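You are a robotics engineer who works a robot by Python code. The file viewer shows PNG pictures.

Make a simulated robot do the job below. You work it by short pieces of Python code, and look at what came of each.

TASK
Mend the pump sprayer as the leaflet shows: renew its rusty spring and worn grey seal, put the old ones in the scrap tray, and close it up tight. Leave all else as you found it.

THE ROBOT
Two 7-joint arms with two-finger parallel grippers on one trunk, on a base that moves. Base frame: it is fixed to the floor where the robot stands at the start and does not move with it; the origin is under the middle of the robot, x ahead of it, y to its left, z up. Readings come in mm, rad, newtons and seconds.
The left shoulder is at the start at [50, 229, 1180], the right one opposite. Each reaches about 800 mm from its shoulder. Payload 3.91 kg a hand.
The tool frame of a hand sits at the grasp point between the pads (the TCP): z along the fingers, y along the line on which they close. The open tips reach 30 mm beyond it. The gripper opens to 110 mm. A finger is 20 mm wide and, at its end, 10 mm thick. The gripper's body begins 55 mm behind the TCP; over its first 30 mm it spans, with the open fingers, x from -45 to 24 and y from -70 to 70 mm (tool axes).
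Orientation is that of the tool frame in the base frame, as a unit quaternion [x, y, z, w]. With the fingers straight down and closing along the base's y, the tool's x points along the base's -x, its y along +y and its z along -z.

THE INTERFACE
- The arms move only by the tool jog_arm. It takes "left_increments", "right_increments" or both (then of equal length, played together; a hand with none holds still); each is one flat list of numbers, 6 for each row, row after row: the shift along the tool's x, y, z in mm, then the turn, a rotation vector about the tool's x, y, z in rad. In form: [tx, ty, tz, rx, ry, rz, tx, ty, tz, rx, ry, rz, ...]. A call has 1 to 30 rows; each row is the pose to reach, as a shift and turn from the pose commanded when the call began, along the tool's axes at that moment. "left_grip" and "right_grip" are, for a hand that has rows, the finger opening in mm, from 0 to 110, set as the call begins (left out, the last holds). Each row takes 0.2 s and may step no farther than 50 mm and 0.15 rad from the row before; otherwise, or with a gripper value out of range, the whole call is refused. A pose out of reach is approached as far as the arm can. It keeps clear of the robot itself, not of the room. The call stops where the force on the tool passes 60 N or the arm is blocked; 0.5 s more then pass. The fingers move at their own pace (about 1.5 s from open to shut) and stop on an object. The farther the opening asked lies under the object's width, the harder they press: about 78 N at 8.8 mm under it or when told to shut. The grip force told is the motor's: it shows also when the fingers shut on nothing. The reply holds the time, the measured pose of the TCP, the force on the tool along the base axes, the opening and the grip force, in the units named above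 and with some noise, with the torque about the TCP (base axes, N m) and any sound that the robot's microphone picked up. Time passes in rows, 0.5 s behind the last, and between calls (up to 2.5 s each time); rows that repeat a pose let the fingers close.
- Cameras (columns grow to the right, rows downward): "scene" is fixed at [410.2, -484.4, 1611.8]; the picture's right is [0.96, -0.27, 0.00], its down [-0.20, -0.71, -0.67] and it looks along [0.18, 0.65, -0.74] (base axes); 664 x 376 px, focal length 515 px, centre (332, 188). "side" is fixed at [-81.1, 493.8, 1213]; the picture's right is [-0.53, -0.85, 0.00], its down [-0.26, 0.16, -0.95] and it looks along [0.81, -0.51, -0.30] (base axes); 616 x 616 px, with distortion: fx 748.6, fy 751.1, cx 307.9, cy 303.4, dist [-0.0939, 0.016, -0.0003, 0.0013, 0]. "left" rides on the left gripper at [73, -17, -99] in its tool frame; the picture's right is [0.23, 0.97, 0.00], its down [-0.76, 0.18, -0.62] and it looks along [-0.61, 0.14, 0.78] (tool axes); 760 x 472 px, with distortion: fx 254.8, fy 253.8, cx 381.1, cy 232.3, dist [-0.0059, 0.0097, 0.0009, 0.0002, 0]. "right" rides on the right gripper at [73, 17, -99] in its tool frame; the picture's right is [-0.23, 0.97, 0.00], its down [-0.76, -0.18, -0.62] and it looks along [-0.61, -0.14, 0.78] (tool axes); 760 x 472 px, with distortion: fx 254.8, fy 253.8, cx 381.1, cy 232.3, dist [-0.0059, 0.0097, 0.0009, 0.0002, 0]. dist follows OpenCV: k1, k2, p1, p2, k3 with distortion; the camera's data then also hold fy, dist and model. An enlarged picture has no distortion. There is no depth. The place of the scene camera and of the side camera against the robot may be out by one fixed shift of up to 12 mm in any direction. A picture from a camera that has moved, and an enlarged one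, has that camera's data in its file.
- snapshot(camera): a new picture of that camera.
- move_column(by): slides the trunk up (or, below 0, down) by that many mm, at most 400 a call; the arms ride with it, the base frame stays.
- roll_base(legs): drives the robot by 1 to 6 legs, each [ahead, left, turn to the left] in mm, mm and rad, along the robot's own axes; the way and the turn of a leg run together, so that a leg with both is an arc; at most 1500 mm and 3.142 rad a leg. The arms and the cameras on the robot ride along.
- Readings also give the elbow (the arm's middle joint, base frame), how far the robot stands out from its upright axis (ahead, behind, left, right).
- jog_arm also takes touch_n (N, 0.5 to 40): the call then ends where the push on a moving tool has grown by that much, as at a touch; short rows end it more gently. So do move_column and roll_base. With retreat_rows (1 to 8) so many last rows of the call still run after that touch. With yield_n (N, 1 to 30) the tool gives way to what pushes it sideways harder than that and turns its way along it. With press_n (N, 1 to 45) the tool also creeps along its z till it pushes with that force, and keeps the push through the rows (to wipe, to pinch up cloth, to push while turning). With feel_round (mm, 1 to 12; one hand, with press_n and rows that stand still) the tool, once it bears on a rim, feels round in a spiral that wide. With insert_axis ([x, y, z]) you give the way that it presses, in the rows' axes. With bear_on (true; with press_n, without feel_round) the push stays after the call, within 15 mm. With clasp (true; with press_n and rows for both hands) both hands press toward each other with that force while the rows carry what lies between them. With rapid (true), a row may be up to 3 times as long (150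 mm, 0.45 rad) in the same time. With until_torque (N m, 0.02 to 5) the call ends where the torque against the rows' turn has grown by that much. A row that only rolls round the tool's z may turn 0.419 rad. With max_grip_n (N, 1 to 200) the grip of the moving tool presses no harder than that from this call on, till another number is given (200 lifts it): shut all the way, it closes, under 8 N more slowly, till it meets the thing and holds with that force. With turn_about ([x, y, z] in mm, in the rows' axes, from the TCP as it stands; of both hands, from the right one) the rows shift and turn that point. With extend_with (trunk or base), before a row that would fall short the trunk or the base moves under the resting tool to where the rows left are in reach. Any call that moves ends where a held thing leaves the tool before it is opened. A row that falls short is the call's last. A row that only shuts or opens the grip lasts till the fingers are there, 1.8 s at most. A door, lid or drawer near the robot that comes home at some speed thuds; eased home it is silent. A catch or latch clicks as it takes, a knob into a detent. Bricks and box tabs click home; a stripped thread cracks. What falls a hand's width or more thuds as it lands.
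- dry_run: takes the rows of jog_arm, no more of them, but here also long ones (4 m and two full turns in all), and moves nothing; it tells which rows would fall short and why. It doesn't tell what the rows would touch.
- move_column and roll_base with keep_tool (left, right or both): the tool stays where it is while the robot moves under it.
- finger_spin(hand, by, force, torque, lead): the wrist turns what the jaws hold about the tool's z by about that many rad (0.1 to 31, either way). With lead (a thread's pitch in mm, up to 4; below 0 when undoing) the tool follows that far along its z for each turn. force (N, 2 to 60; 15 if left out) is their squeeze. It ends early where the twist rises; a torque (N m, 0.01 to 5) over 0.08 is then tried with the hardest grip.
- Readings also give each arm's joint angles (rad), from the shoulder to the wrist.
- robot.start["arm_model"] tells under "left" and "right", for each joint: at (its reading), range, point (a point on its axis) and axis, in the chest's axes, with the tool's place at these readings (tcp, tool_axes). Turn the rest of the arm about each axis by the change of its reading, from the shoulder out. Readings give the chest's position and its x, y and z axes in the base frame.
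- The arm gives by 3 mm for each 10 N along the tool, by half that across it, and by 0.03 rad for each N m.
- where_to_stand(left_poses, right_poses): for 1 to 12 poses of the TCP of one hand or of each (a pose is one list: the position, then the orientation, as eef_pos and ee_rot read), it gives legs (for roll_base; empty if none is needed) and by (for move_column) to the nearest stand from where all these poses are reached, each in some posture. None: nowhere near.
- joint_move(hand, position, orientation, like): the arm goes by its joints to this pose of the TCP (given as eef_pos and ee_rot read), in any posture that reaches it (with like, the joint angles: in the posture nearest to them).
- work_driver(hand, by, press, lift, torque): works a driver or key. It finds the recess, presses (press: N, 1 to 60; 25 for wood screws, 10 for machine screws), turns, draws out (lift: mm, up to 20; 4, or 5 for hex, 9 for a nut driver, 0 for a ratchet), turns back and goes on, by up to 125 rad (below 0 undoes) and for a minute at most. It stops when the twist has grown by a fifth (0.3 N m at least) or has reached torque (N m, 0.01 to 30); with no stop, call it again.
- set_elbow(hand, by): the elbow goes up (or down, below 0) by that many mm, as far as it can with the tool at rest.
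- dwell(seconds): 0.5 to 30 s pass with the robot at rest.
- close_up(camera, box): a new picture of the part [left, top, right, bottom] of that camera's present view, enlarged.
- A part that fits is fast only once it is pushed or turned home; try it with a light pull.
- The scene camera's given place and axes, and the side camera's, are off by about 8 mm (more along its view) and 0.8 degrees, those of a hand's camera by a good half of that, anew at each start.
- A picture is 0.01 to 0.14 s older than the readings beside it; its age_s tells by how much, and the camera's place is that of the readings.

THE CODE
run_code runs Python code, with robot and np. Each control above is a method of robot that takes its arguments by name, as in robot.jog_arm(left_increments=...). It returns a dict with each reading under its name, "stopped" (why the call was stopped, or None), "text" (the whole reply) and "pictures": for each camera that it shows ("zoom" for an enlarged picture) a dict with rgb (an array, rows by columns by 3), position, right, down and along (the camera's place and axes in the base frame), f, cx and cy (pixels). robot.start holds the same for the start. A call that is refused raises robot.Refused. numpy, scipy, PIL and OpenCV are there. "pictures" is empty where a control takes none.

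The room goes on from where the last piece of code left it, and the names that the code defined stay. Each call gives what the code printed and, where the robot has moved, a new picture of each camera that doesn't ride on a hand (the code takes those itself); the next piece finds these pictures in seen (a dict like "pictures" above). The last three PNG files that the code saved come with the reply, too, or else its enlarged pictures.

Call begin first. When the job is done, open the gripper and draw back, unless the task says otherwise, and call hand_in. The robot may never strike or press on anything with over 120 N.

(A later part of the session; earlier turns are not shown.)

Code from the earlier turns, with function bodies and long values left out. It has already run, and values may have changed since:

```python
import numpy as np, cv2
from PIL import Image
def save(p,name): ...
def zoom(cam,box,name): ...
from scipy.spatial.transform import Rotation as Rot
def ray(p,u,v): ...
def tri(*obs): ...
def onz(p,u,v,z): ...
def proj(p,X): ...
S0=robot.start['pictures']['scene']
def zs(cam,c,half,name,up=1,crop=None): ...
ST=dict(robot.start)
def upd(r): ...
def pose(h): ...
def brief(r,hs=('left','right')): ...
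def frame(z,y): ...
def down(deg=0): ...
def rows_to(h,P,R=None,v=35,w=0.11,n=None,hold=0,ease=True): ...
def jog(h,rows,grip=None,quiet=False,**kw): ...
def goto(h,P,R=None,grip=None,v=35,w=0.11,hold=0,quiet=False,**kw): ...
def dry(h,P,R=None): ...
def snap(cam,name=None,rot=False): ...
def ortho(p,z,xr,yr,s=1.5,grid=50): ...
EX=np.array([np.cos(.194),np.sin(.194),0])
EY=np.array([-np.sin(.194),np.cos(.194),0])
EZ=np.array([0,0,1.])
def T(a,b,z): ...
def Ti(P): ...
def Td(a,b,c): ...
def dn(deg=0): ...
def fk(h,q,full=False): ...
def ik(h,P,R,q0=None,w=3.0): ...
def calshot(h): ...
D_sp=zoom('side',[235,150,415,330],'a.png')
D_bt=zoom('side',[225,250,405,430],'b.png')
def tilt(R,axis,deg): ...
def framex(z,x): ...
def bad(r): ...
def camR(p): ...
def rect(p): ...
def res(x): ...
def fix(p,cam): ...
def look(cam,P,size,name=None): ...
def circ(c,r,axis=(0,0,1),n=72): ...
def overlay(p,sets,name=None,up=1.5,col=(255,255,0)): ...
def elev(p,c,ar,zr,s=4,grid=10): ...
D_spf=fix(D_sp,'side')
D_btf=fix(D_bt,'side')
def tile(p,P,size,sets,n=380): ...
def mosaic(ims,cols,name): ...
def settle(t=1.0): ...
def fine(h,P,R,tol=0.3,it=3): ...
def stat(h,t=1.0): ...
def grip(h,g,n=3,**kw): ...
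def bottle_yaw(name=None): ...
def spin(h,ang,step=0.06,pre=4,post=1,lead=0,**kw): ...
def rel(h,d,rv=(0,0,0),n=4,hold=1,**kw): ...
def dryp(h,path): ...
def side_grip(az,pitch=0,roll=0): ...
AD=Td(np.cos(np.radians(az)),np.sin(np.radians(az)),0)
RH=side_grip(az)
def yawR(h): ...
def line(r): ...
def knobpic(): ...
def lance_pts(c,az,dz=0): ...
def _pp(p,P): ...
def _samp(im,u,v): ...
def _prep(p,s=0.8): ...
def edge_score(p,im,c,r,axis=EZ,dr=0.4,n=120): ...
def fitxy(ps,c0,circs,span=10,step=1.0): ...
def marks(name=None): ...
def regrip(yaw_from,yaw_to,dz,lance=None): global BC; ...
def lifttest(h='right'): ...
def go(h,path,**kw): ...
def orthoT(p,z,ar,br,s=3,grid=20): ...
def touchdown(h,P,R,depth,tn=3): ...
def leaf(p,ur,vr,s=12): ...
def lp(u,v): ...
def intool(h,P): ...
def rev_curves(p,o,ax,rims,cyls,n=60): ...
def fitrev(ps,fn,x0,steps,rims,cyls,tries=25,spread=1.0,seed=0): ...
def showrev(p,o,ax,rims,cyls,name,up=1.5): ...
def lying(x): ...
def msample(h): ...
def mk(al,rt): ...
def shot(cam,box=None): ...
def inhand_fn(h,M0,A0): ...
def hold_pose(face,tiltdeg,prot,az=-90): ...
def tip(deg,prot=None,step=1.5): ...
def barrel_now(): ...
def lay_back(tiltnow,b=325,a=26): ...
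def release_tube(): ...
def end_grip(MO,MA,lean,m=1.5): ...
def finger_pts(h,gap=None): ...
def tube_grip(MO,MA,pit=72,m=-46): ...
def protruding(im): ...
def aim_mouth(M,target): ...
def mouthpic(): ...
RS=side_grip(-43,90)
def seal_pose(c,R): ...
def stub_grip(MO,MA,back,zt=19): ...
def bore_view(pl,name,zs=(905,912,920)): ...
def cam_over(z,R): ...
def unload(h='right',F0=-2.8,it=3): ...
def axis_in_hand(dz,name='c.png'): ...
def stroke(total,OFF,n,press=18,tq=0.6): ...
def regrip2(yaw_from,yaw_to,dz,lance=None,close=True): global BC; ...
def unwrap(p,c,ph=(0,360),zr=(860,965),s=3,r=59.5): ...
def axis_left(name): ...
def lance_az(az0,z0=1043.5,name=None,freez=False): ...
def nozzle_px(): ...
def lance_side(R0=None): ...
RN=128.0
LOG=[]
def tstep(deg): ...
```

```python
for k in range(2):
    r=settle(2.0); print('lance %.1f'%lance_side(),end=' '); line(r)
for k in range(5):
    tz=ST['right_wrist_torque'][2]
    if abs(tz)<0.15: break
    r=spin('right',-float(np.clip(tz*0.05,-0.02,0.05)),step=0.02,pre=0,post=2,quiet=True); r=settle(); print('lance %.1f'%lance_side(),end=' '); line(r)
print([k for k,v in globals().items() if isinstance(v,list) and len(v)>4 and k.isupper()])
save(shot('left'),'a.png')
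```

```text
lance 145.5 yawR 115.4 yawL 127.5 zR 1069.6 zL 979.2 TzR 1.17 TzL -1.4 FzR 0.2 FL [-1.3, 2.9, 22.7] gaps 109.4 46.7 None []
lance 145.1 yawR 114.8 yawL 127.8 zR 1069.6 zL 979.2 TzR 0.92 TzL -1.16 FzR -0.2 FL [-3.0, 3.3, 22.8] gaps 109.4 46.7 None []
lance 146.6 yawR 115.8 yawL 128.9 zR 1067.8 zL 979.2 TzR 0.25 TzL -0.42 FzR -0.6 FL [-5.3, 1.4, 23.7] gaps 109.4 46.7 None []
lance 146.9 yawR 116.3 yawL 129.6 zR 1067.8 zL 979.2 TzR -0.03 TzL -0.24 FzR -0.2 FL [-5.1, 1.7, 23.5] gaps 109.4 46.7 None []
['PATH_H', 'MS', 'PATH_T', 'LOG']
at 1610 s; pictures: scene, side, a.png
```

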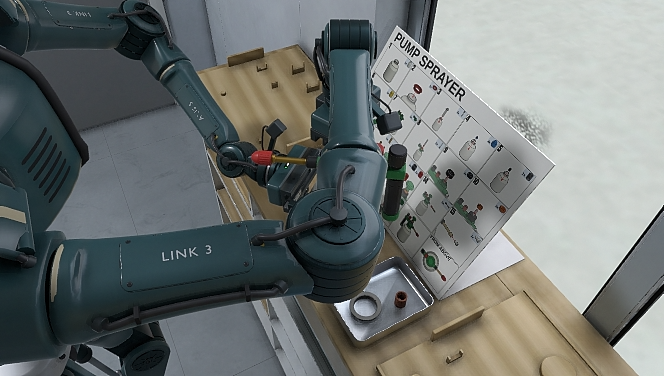

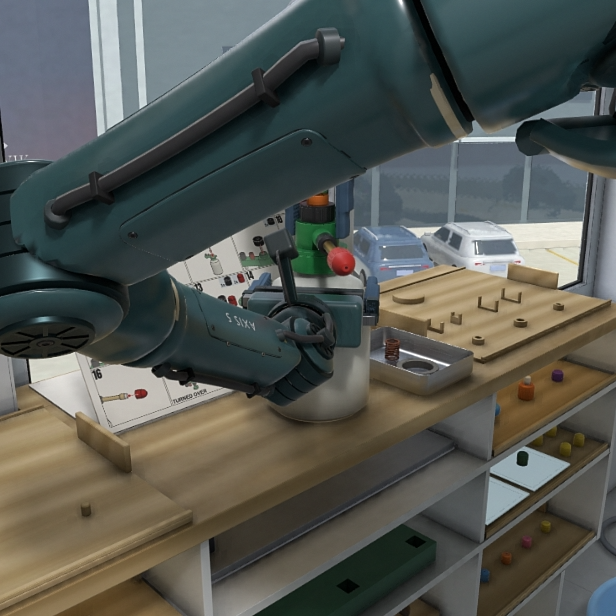

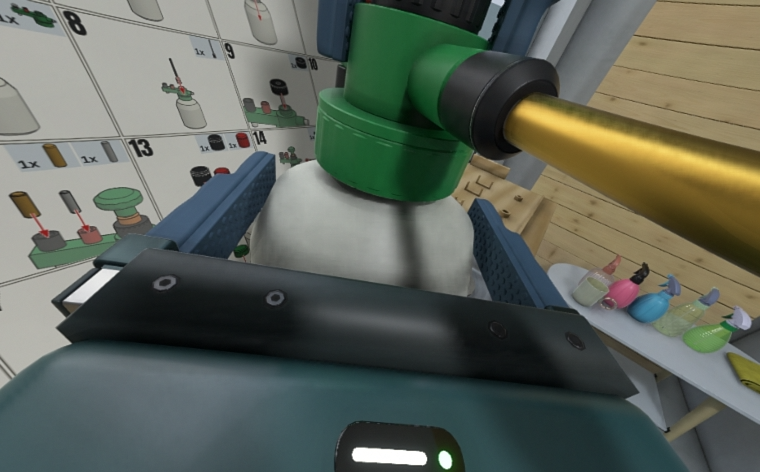

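```python
def release_left():
    for k in range(5):
        r=settle(); F=r['left_mean force'][2]
        if F<3: break
        rel('left',[0,0,min(F*0.55,7)],n=4,hold=1,quiet=True)
    stat('left')
    grip('left',110,n=4,quiet=True); settle()
    z=pose('left')[0][2]; r=rel('left',[0,0,992-z],n=6,hold=1,quiet=True); stat('left'); stat('right')
    r=rel('left',-AD*110,n=16,hold=0,touch_n=4,quiet=True); print(r['stopped']); stat('left')
release_left()
AX=pose('right')[0].copy(); AX[2]=0
pl=look('left',AX+EZ*960,260,'a.png'); print('lance',lance_side())
Image.fromarray(unwrap(pl,AX,(40,200),s=4)).save('b.png')
```

```text
left T [ -4.    4.1 984. ] z [ 0.628 -0.778  0.002] yaw 128.9 F [ 0.47 -2.44  2.2 ] Tq [-0.12, -0.05, -0.54] gap 105.1 75.6
left T [ -4.7   6.6 993.1] z [ 0.641 -0.767  0.002] yaw 129.9 F [0.12 0.3  0.15] Tq [0.03, 0.02, 0.0] gap 110.0 0.0
right T [   4.9   -7.5 1068.6] z [-0.001 -0.002 -1.   ] yaw 116.4 F [0.31 0.02 0.16] Tq [0.06, -0.01, -0.03] gap 46.7 77.6
None
left T [-75.2  88.4 990.6] z [ 0.641 -0.767  0.002] yaw 129.9 F [0.   0.06 0.44] Tq [0.0, 0.01, 0.01] gap 110.0 0.0
lance 146.42296121716458
at 1631 s; pictures: scene, side, a.png, b.png
```

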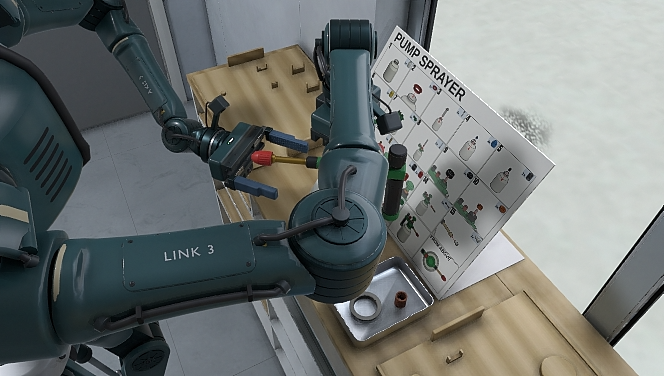

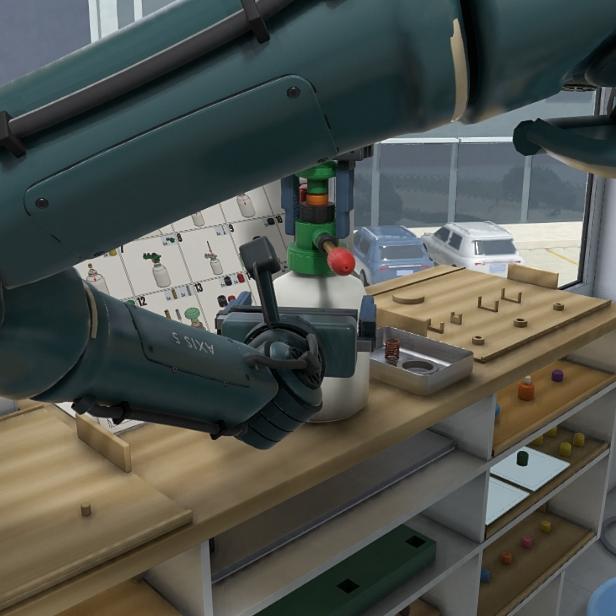

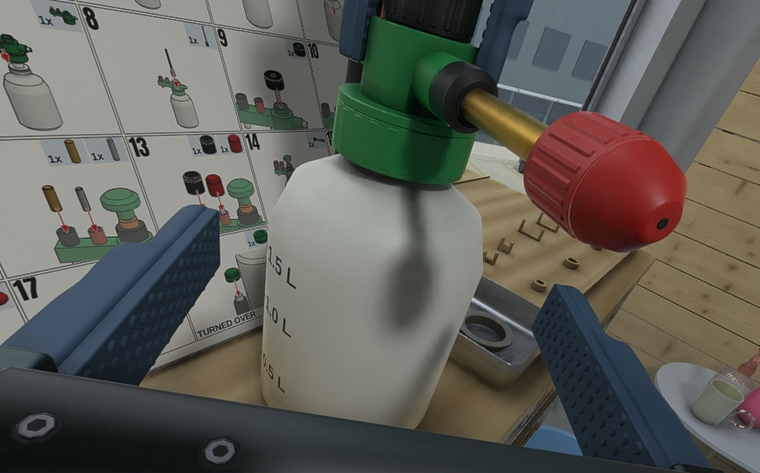

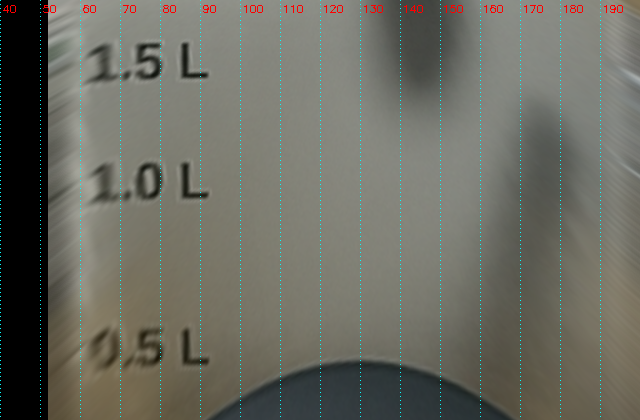

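```python
go('left',[(AX-AD*200+EZ*1000,RH)],v=20); stat('left'); print(ST['left_joint angles'],ST['left_elbow'])
path=[(AX-AD*230+EZ*1040,side_grip(-50,15)),(T(-110,290,1090),side_grip(-48,50)),(T(-90,380,1140),RS)]
r=dryp('left',path)
q=None
for P,R in path:
    q,e=ik('left',P,R,q); print(np.round(q,2),e)
```

```text
left T [-123.   146.9 1000.1] z [ 0.644 -0.765 -0.005] yaw 130.1 F [ 0.06 -0.15 -0.17] Tq [-0.01, 0.01, -0.04] gap 110.0 0.0
[1.035, 1.082, -2.002, 2.121, -1.604, -0.709, -0.634] [176.3, 529.0, 1172.0]
dry left every row is in reach
[ 1.34  1.29 -2.12  2.39 -1.04 -0.41 -1.05] 0.1
[ 1.7   1.54 -1.81  2.3  -1.58  0.79 -0.1 ] 0.1
[ 1.95  1.23 -1.8   1.91 -1.41  1.65 -0.08] 0.0
at 1634 s; pictures: scene, side
```

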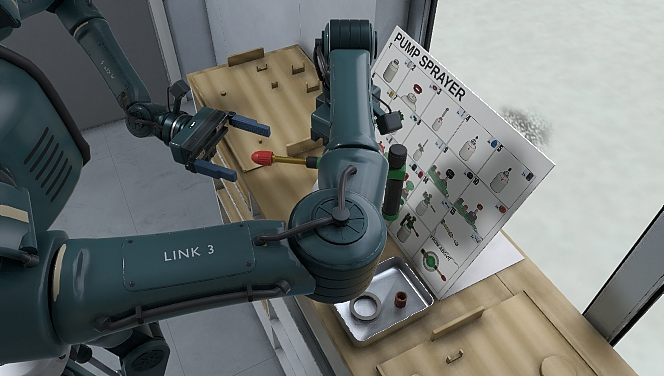

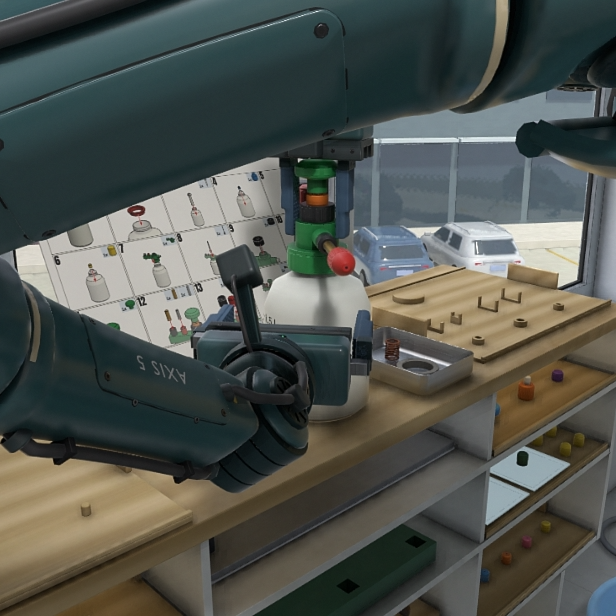

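```python
go('left',path,v=22,w=0.08); stat('left'); print(ST['left_joint angles'],ST['left_elbow']); stat('right')
r=rel('right',[0,0,12],n=8,hold=2,quiet=True); stat('right')
look('side',AX+EZ*980,330,'a.png');
```

```text
left [ 421.7  286.3 1072.2] z [ 0.627 -0.479 -0.614] y [-0.606 -0.795  0.001] F [0.1, -0.5, -0.2] T [-0.03, 0.02, -0.01] gap 110.0 0.0
  t 1636.7 stopped: None | extra: ['left hand out of reach, approached as far as the arm can: row 6 (row 6: joint 3, 7 at its end (1 is at the shoulder); short by 18.0 mm and 0.07 rad)', "left joints allow a turn about the tool's z of: [0.0, -5.934]"]
Traceback (most recent call last):
  File "code164", line 1, in <module>
    go('left',path,v=22,w=0.08); stat('left'); print(ST['left_joint angles'],ST['left_elbow']); stat('right')
    ~~^^^^^^^^^^^^^^^^^^^^^^^^^
  File "code57", line 5, in go
    if bad(r) or 'leant' in r['text']: brief(r,(h,)); raise RuntimeError('stopped')
                                                      ^^^^^^^^^^^^^^^^^^^^^^^^^^^^^
RuntimeError: stopped
at 1637 s; pictures: scene, side
```

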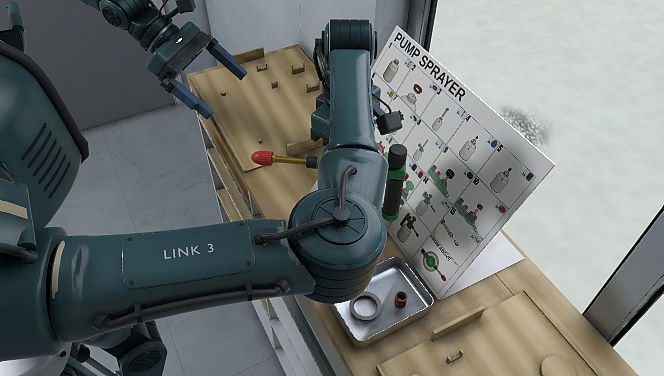

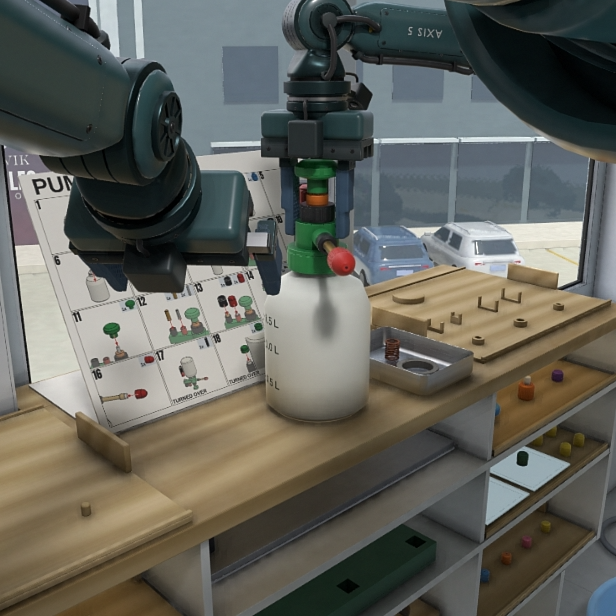

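```python
stat('left'); print(ST['left_joint angles'],ST['left_elbow']); stat('right')
r=rel('right',[0,0,12],n=8,hold=2,quiet=True); stat('right')
look('side',AX+EZ*980,330,'a.png');
```

```text
left T [-120.2  245.2 1072.1] z [ 0.523 -0.591 -0.614] yaw 131.6 F [ 0.03 -0.2   0.05] Tq [0.05, 0.0, 0.03] gap 110.0 0.1
[2.101, 1.504, -2.454, 2.393, 1.206, -0.401, -2.99] [70.1, 553.2, 1272.3]
right T [   4.9   -7.6 1068.6] z [-0.001 -0.002 -1.   ] yaw 116.4 F [ 0.11 -0.31  0.17] Tq [0.02, 0.02, 0.0] gap 46.7 77.4
right T [   4.5   -6.1 1080.1] z [-0.001 -0.002 -1.   ] yaw 116.4 F [-0.2   0.09 -4.56] Tq [-0.01, 0.04, 0.0] gap 46.7 77.6
at 1642 s; pictures: scene, side, a.png
```

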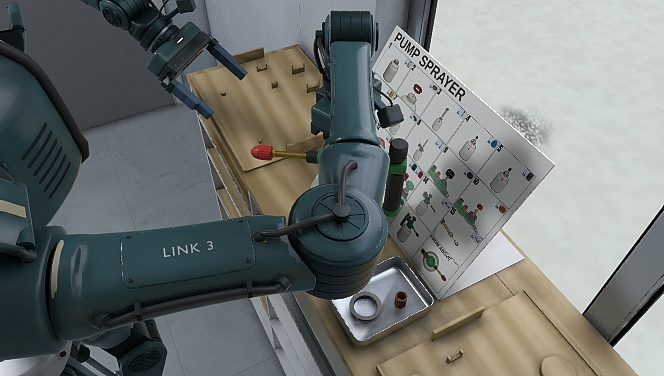

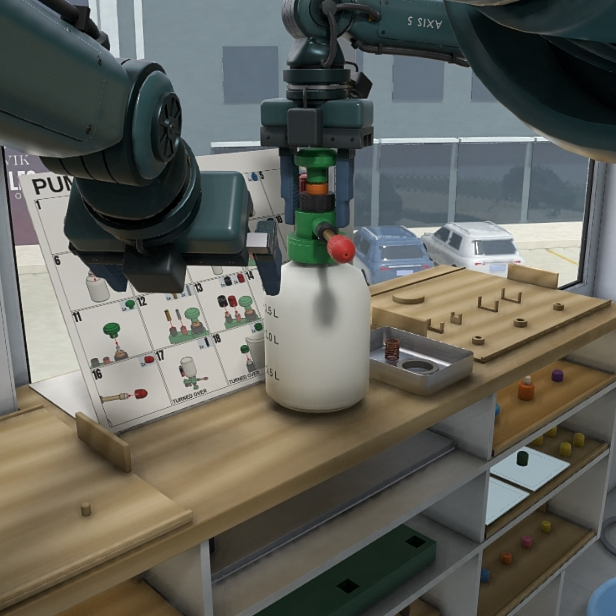

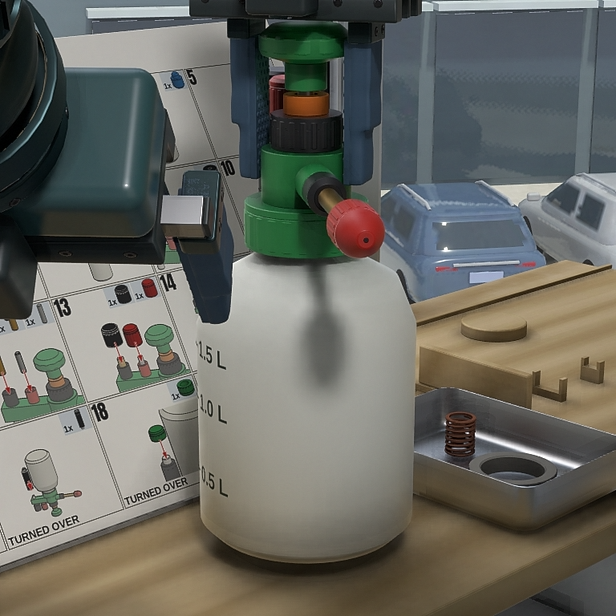

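```python
r=goto('right',T(2,-3,1079),dn(-243.6+58),v=5,w=0.07,quiet=True); print(r['stopped'],bad(r))
r=goto('right',T(0,0,1079),dn(-243.6+116),v=5,w=0.07,quiet=True); print(r['stopped'],bad(r)); stat('right')
r=rel('right',[0,0,-16],n=16,hold=0,touch_n=5,quiet=True); print(r['stopped']); stat('right')
q=look('side',T(0,0,980),330,'a.png')
mosaic([unwrap(D_btf,T(0,0,0),(100,230),s=4),unwrap(q,T(0,0,0),(100,230),s=4)],2,'b.png')
```

```text
None False
None False
right T [   0.3   -1.7 1079.5] z [-0.002 -0.001 -1.   ] yaw -127.5 F [-0.13  0.2  -4.37] Tq [-0.06, 0.01, 0.02] gap 46.7 78.2
stopped in row 14 (right hand): the force on the tool changed by as much as was asked; the commanded pose now lies on the row's line, as far along as the tool got
right T [  -0.4   -2.  1068.1] z [-0.002 -0.001 -1.   ] yaw -127.5 F [-0.55  0.06 -2.45] Tq [-0.03, -0.04, 0.01] gap 46.7 77.7
at 1655 s; pictures: scene, side, a.png, b.png
```

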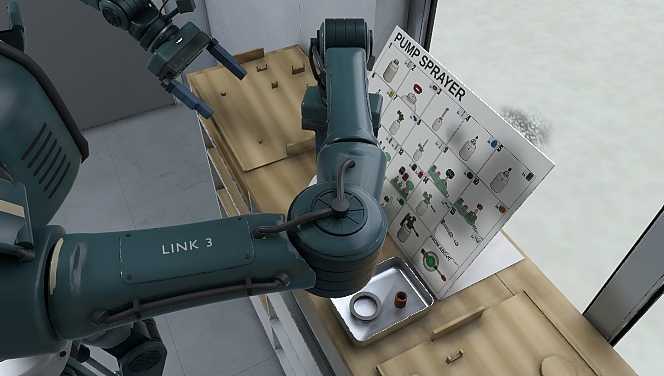

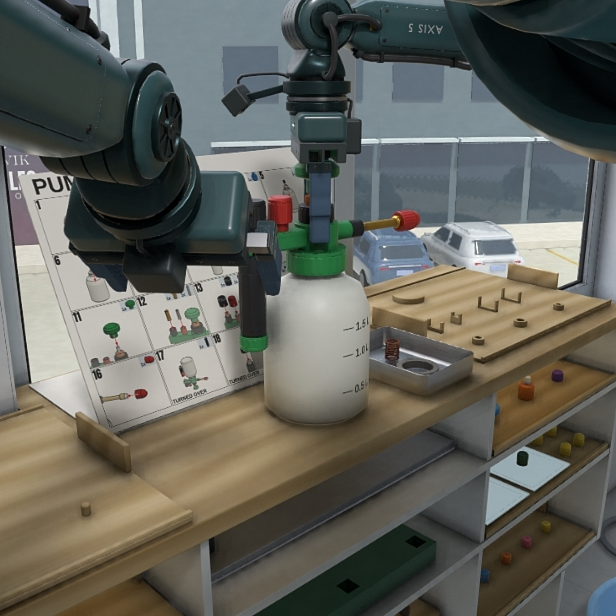

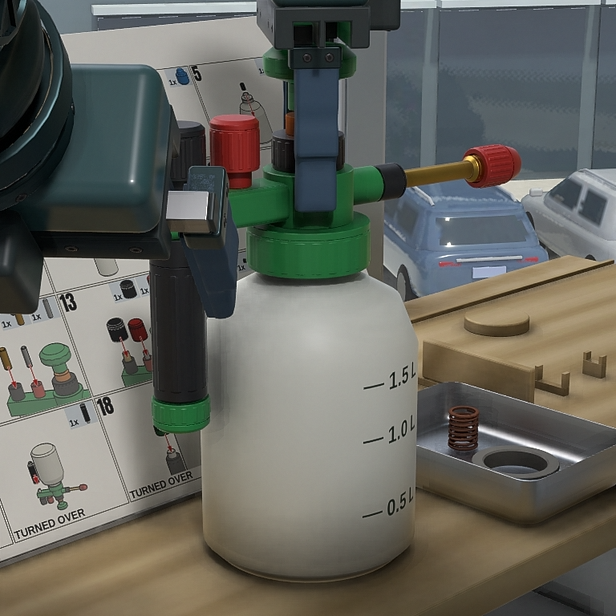

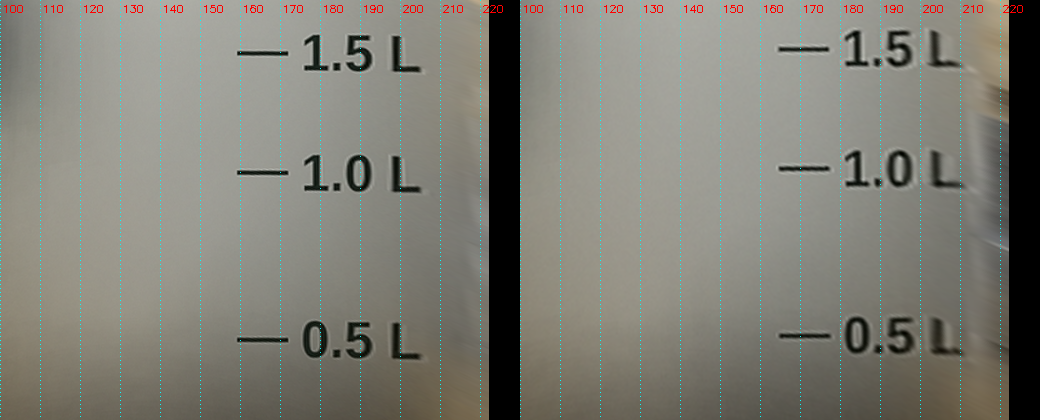

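```python
rel('right',[0,0,-0.8],n=2,hold=2,quiet=True); stat('right')
grip('right',60,n=4,quiet=True); settle()
P,R=pose('right'); r=goto('right',P+EZ*115,R,v=8,quiet=True); print(r['stopped'],bad(r)); stat('right')
pr=look('right',T(0,0,1060),300,'b.png')
go('right',[(T(-60,-200,1220),dn(-90)),(T(-130,-330,1200),dn(-60))],v=25); stat('right')
r=dryp('left',[(T(-130,300,1160),pose('left')[1])])
print(Ti(D_spf['position']),D_spf['f'],D_spf['cx'],D_spf['cy'],D_btf['f'],D_btf['cx'],D_btf['cy'])
mosaic([D_spf['rgb'],D_btf['rgb']],2,'a.png')
```

```text
right T [  -0.4   -2.  1068.1] z [-0.002 -0.001 -1.   ] yaw -127.5 F [-0.37  0.31 -3.03] Tq [-0.05, -0.01, 0.01] gap 46.7 78.0
None False
right T [  -0.7   -1.8 1182.7] z [-0.002 -0.001 -1.   ] yaw -127.5 F [ 0.06  0.47 -0.01] Tq [-0.03, -0.01, -0.02] gap 60.0 0.0
right T [-128.8 -329.8 1200.6] z [-0.002  0.001 -1.   ] yaw -60.1 F [ 0.23 -0.27  0.12] Tq [0.03, 0.0, -0.01] gap 60.0 0.2
dry left left hand would fall short: row 1 (row 1: joint 3, 7 at its end (1 is at the shoulder); short by 99.0 mm and 0.0 rad; another posture of the arm reaches the last pose; with extend_with the robot looks for a place from which the rows are in reach)
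[-571.329  543.669 1212.032] 2548.5 249.4 524.2 2552.0 283.8 182.7
at 1668 s; pictures: scene, side, b.png, a.png
```

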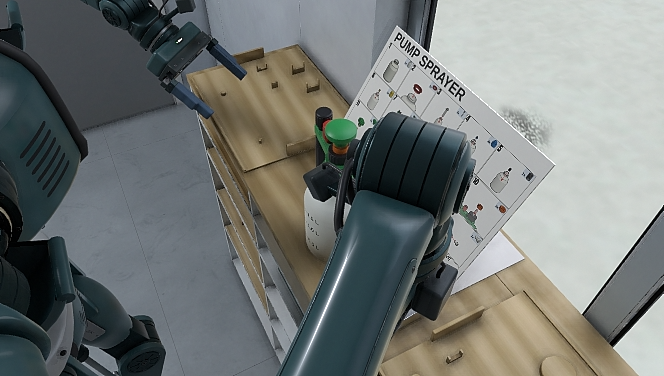

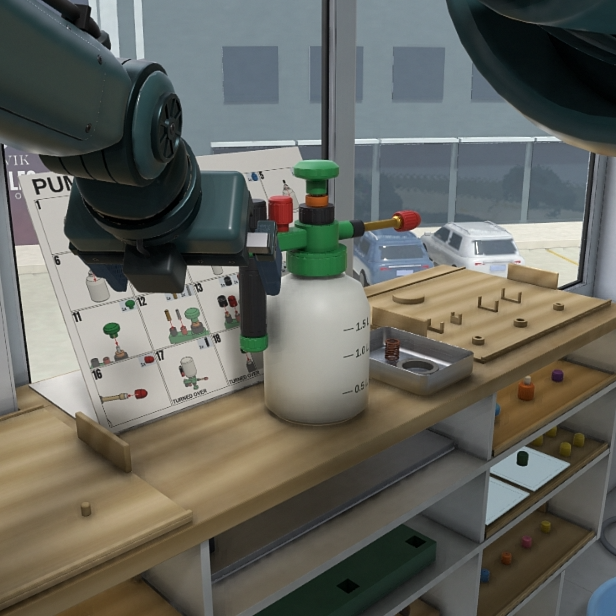

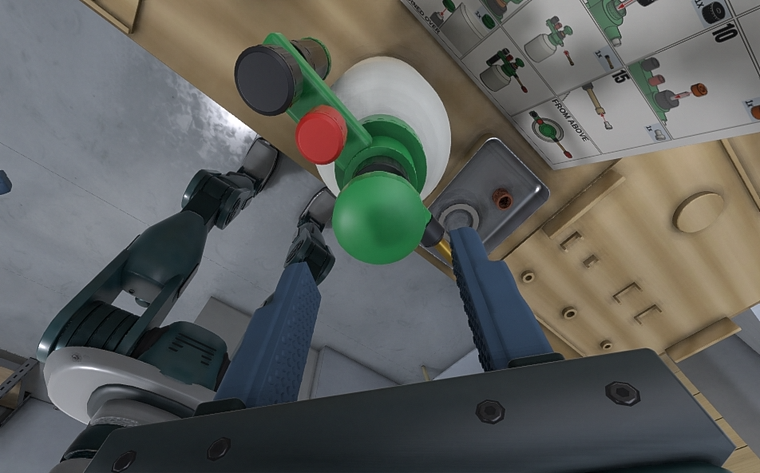

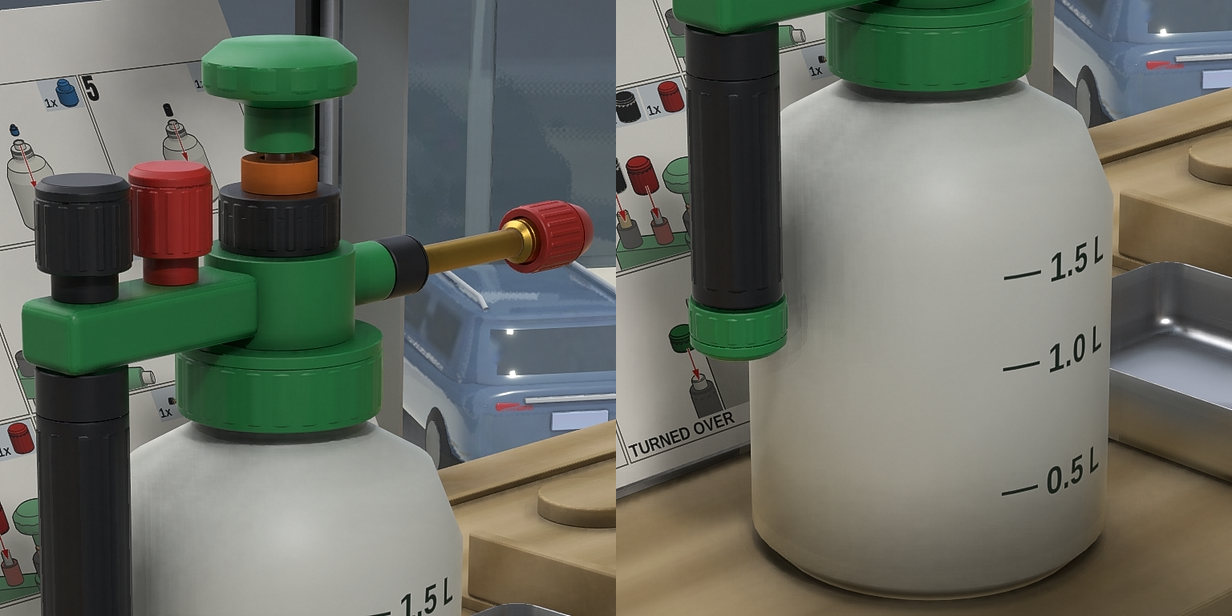

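```python
P,R=pose('left')
for tgt,Rr in ((T(-60,400,1100),R),(T(-80,400,1120),R*Rot.from_euler('z',-30,degrees=True)),(T(-90,420,1130),side_grip(-20,30)),(T(-60,400,1150),side_grip(-30,20))):
    print(Ti(tgt)); dryp('left',[(0.5*(P+tgt),R*Rot.from_rotvec(0.5*(R.inv()*Rr).as_rotvec())),(tgt,Rr)]); print(ik('left',tgt,Rr))
```

```text
[ -60.  400. 1100.]
dry left left hand would fall short: row 1, 2 (row 1: joint 3, 7 at its end (1 is at the shoulder); short by 80.0 mm and 0.0 rad; another posture of the arm reaches the last pose; with extend_with the robot looks for a place from which the rows are in reach)
(array([ 2.236,  1.515, -2.536,  2.166,  1.186, -0.399, -2.972]), 102.3)
[ -80.  400. 1120.]
dry left left hand would fall short: row 1, 2 (row 1: joint 3, 7 at its end (1 is at the shoulder); short by 79.0 mm and 0.244 rad; another posture of the arm reaches the last pose; with extend_with the robot looks for a place from which the rows are in reach)
(array([ 2.64 ,  1.842, -2.536,  2.147,  1.683, -0.959, -2.972]), 53.7)
[ -90.  420. 1130.]
dry left left hand would fall short: row 1, 2 (row 1: joint 3, 7 at its end (1 is at the shoulder); short by 83.0 mm and 0.209 rad; another posture of the arm reaches the last pose; with extend_with the robot looks for a place from which the rows are in reach)
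(array([ 1.132,  1.886, -1.397,  2.254,  1.365, -0.253, -2.972]), 1.7)
[ -60.  400. 1150.]
dry left left hand would fall short: row 1, 2 (row 1: joint 3, 7 at its end (1 is at the shoulder); short by 84.0 mm and 0.192 rad; another posture of the arm reaches the last pose; with extend_with the robot looks for a place from which the rows are in reach)
(array([ 0.522,  1.861, -0.903,  2.13 ,  0.527,  0.175, -2.129]), 0.5)
at 1668 s; pictures: scene, side
```

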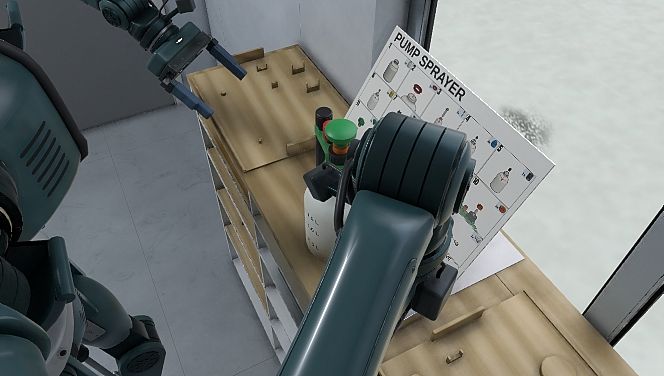

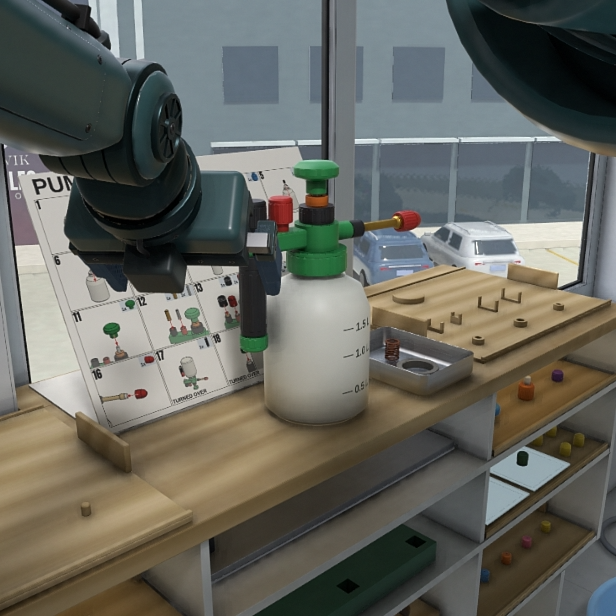

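```python
def box_of(p):
    s=p['f']/748.6; l=307.9-p['cx']/s; t=303.4-p['cy']/s; return [round(l),round(t),round(l+616/s),round(t+616/s)]
print(box_of(D_sp),box_of(D_bt))
n1=shot('side',box_of(D_sp)); n2=shot('side',box_of(D_bt))
mosaic([D_sp['rgb'],n1['rgb']],2,'a.png'); mosaic([D_bt['rgb'],n2['rgb']],2,'b.png')
def green_rows(im,x0,x1):
    g=im[:,x0:x1].astype(float).mean(1); return g
for nm,im in (('old',D_bt['rgb']),('new',n2['rgb'])):
    im=im.astype(float); G=im[...,1]-0.5*(im[...,0]+im[...,2])
    row=G[55:70].mean(0); xs=np.where(row[200:460]>12)[0]+200; xc=int((xs.min()+xs.max())/2)
    col=G[:,xc-10:xc+10].mean(1); seg=col[70:115]; half=0.5*(seg[:8].mean()+seg[-8:].mean()); k=np.where(seg>half)[0].max(); ysk=70+k+(seg[k]-half)/(seg[k]-seg[k+1])
    L=im[:,xc-10:xc+10].mean((1,2)); d=np.diff(L[570:612]); yb=570+np.argmin(d)
    print(nm,'skirt centre',xc,xs.min(),xs.max(),'skirt bottom y %.2f'%ysk,'foot y',yb, np.round(d[np.argmin(d)-2:np.argmin(d)+3],1))
```

```text
[235, 149, 416, 330] [225, 250, 405, 431]
old skirt centre 313 211 416 skirt bottom y 90.86 foot y 599 [ 14.2   9.6 -34.3  -6.6   5.1]
new skirt centre 313 211 415 skirt bottom y 88.96 foot y 596 [ 16.2  -8.4 -38.   11.4   0.6]
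at 1668 s; pictures: a.png, b.png
```

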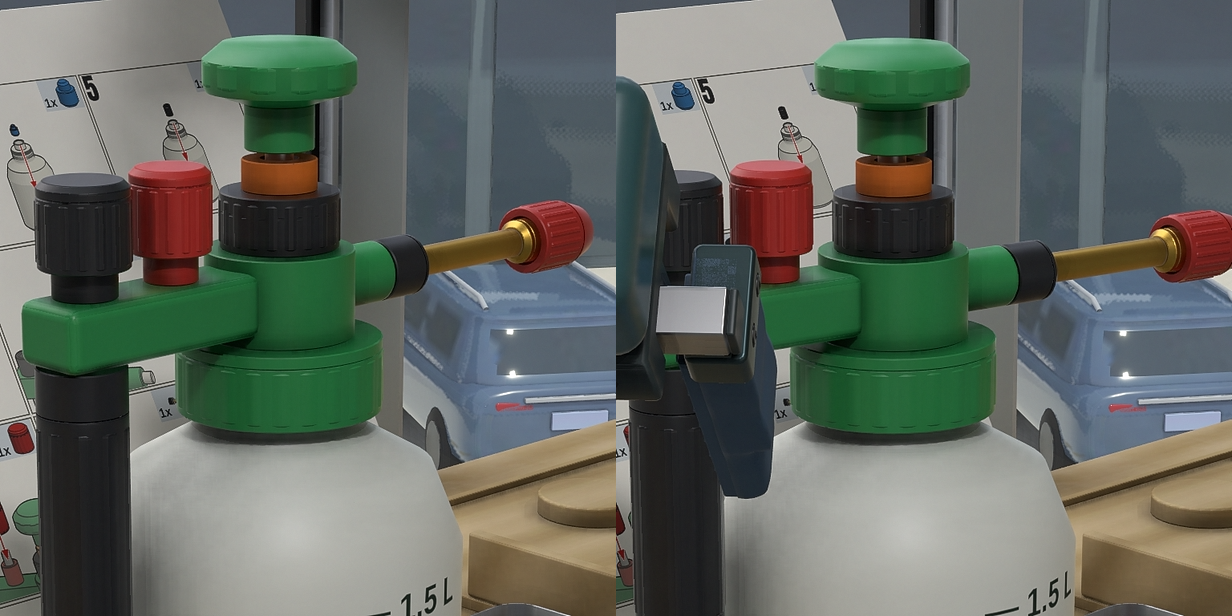

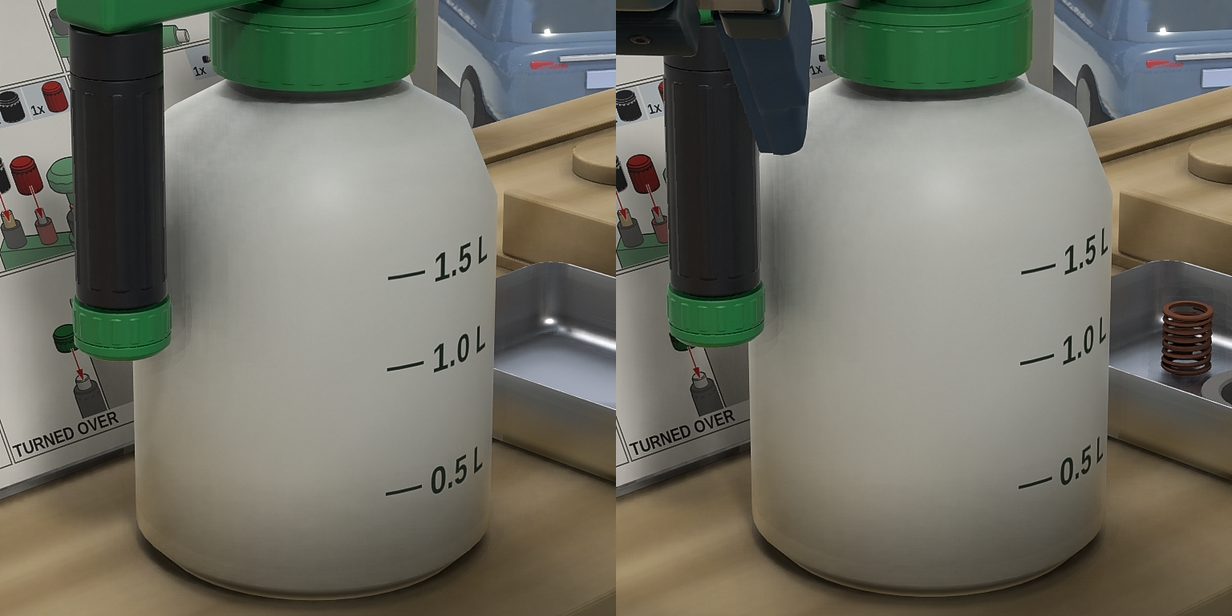

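```python
path=[(T(-170,-400,1150),dn(-60)),(T(-200,-480,1080),dn(-60))]
r=dryp('right',path)
if 'every row' in r['text']: go('right',path,v=22,grip=100)
else: grip('right',100,quiet=True)
stat('right'); stat('left')
s1=shot('scene'); mosaic([S0['rgb'],s1['rgb']],1,'a.png'); look('side',T(0,-150,860),150,'b.png');
```

```text
dry right every row is in reach
right T [-200.8 -478.9 1076.7] z [-0.003  0.002 -1.   ] yaw -60.0 F [0.03 0.06 0.2 ] Tq [0.01, -0.01, 0.0] gap 99.7 0.0
left T [-120.2  245.2 1072.1] z [ 0.523 -0.591 -0.614] yaw 131.6 F [ 0.02 -0.36 -0.06] Tq [0.02, 0.02, -0.02] gap 110.0 0.2
at 1674 s; pictures: scene, side, a.png, b.png
```

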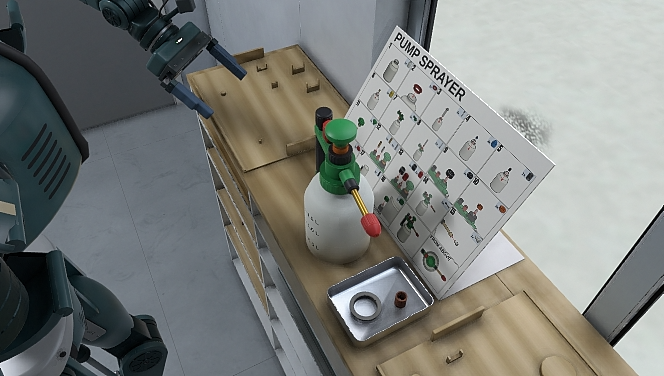

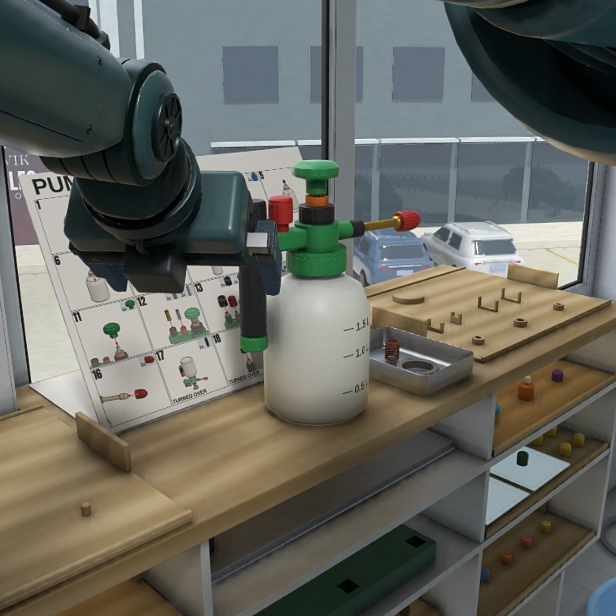

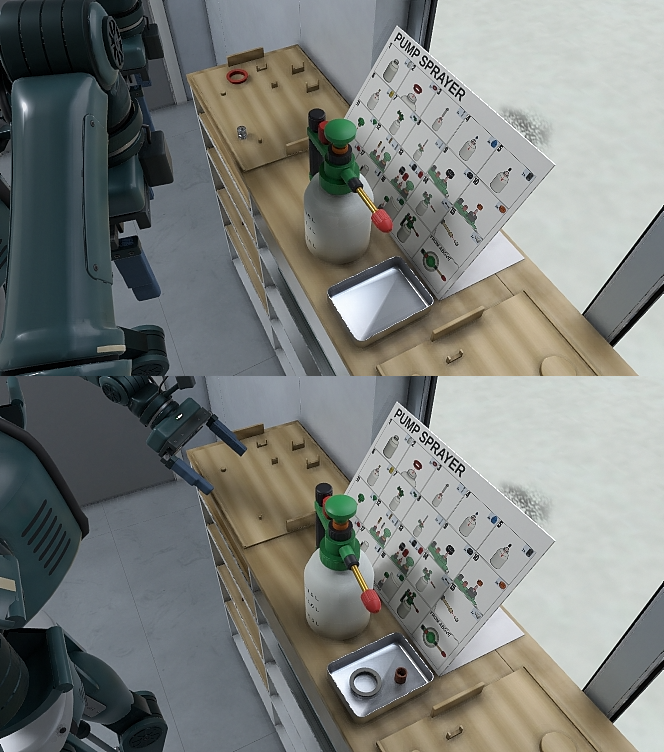

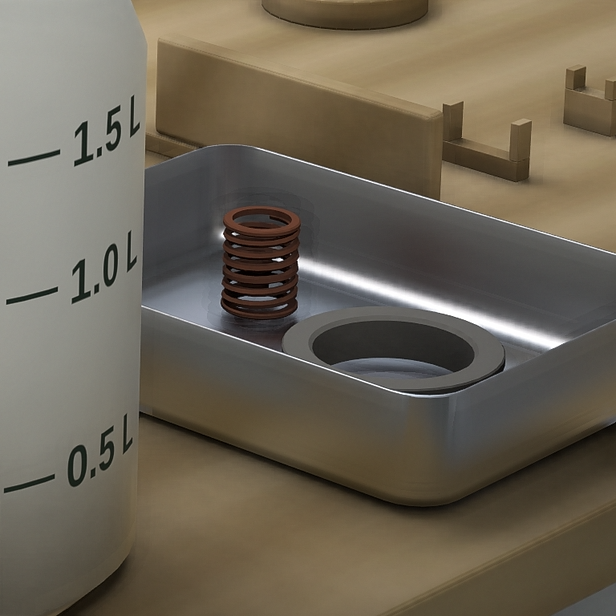

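Request:
hand_in()

```text
Handed in.
```

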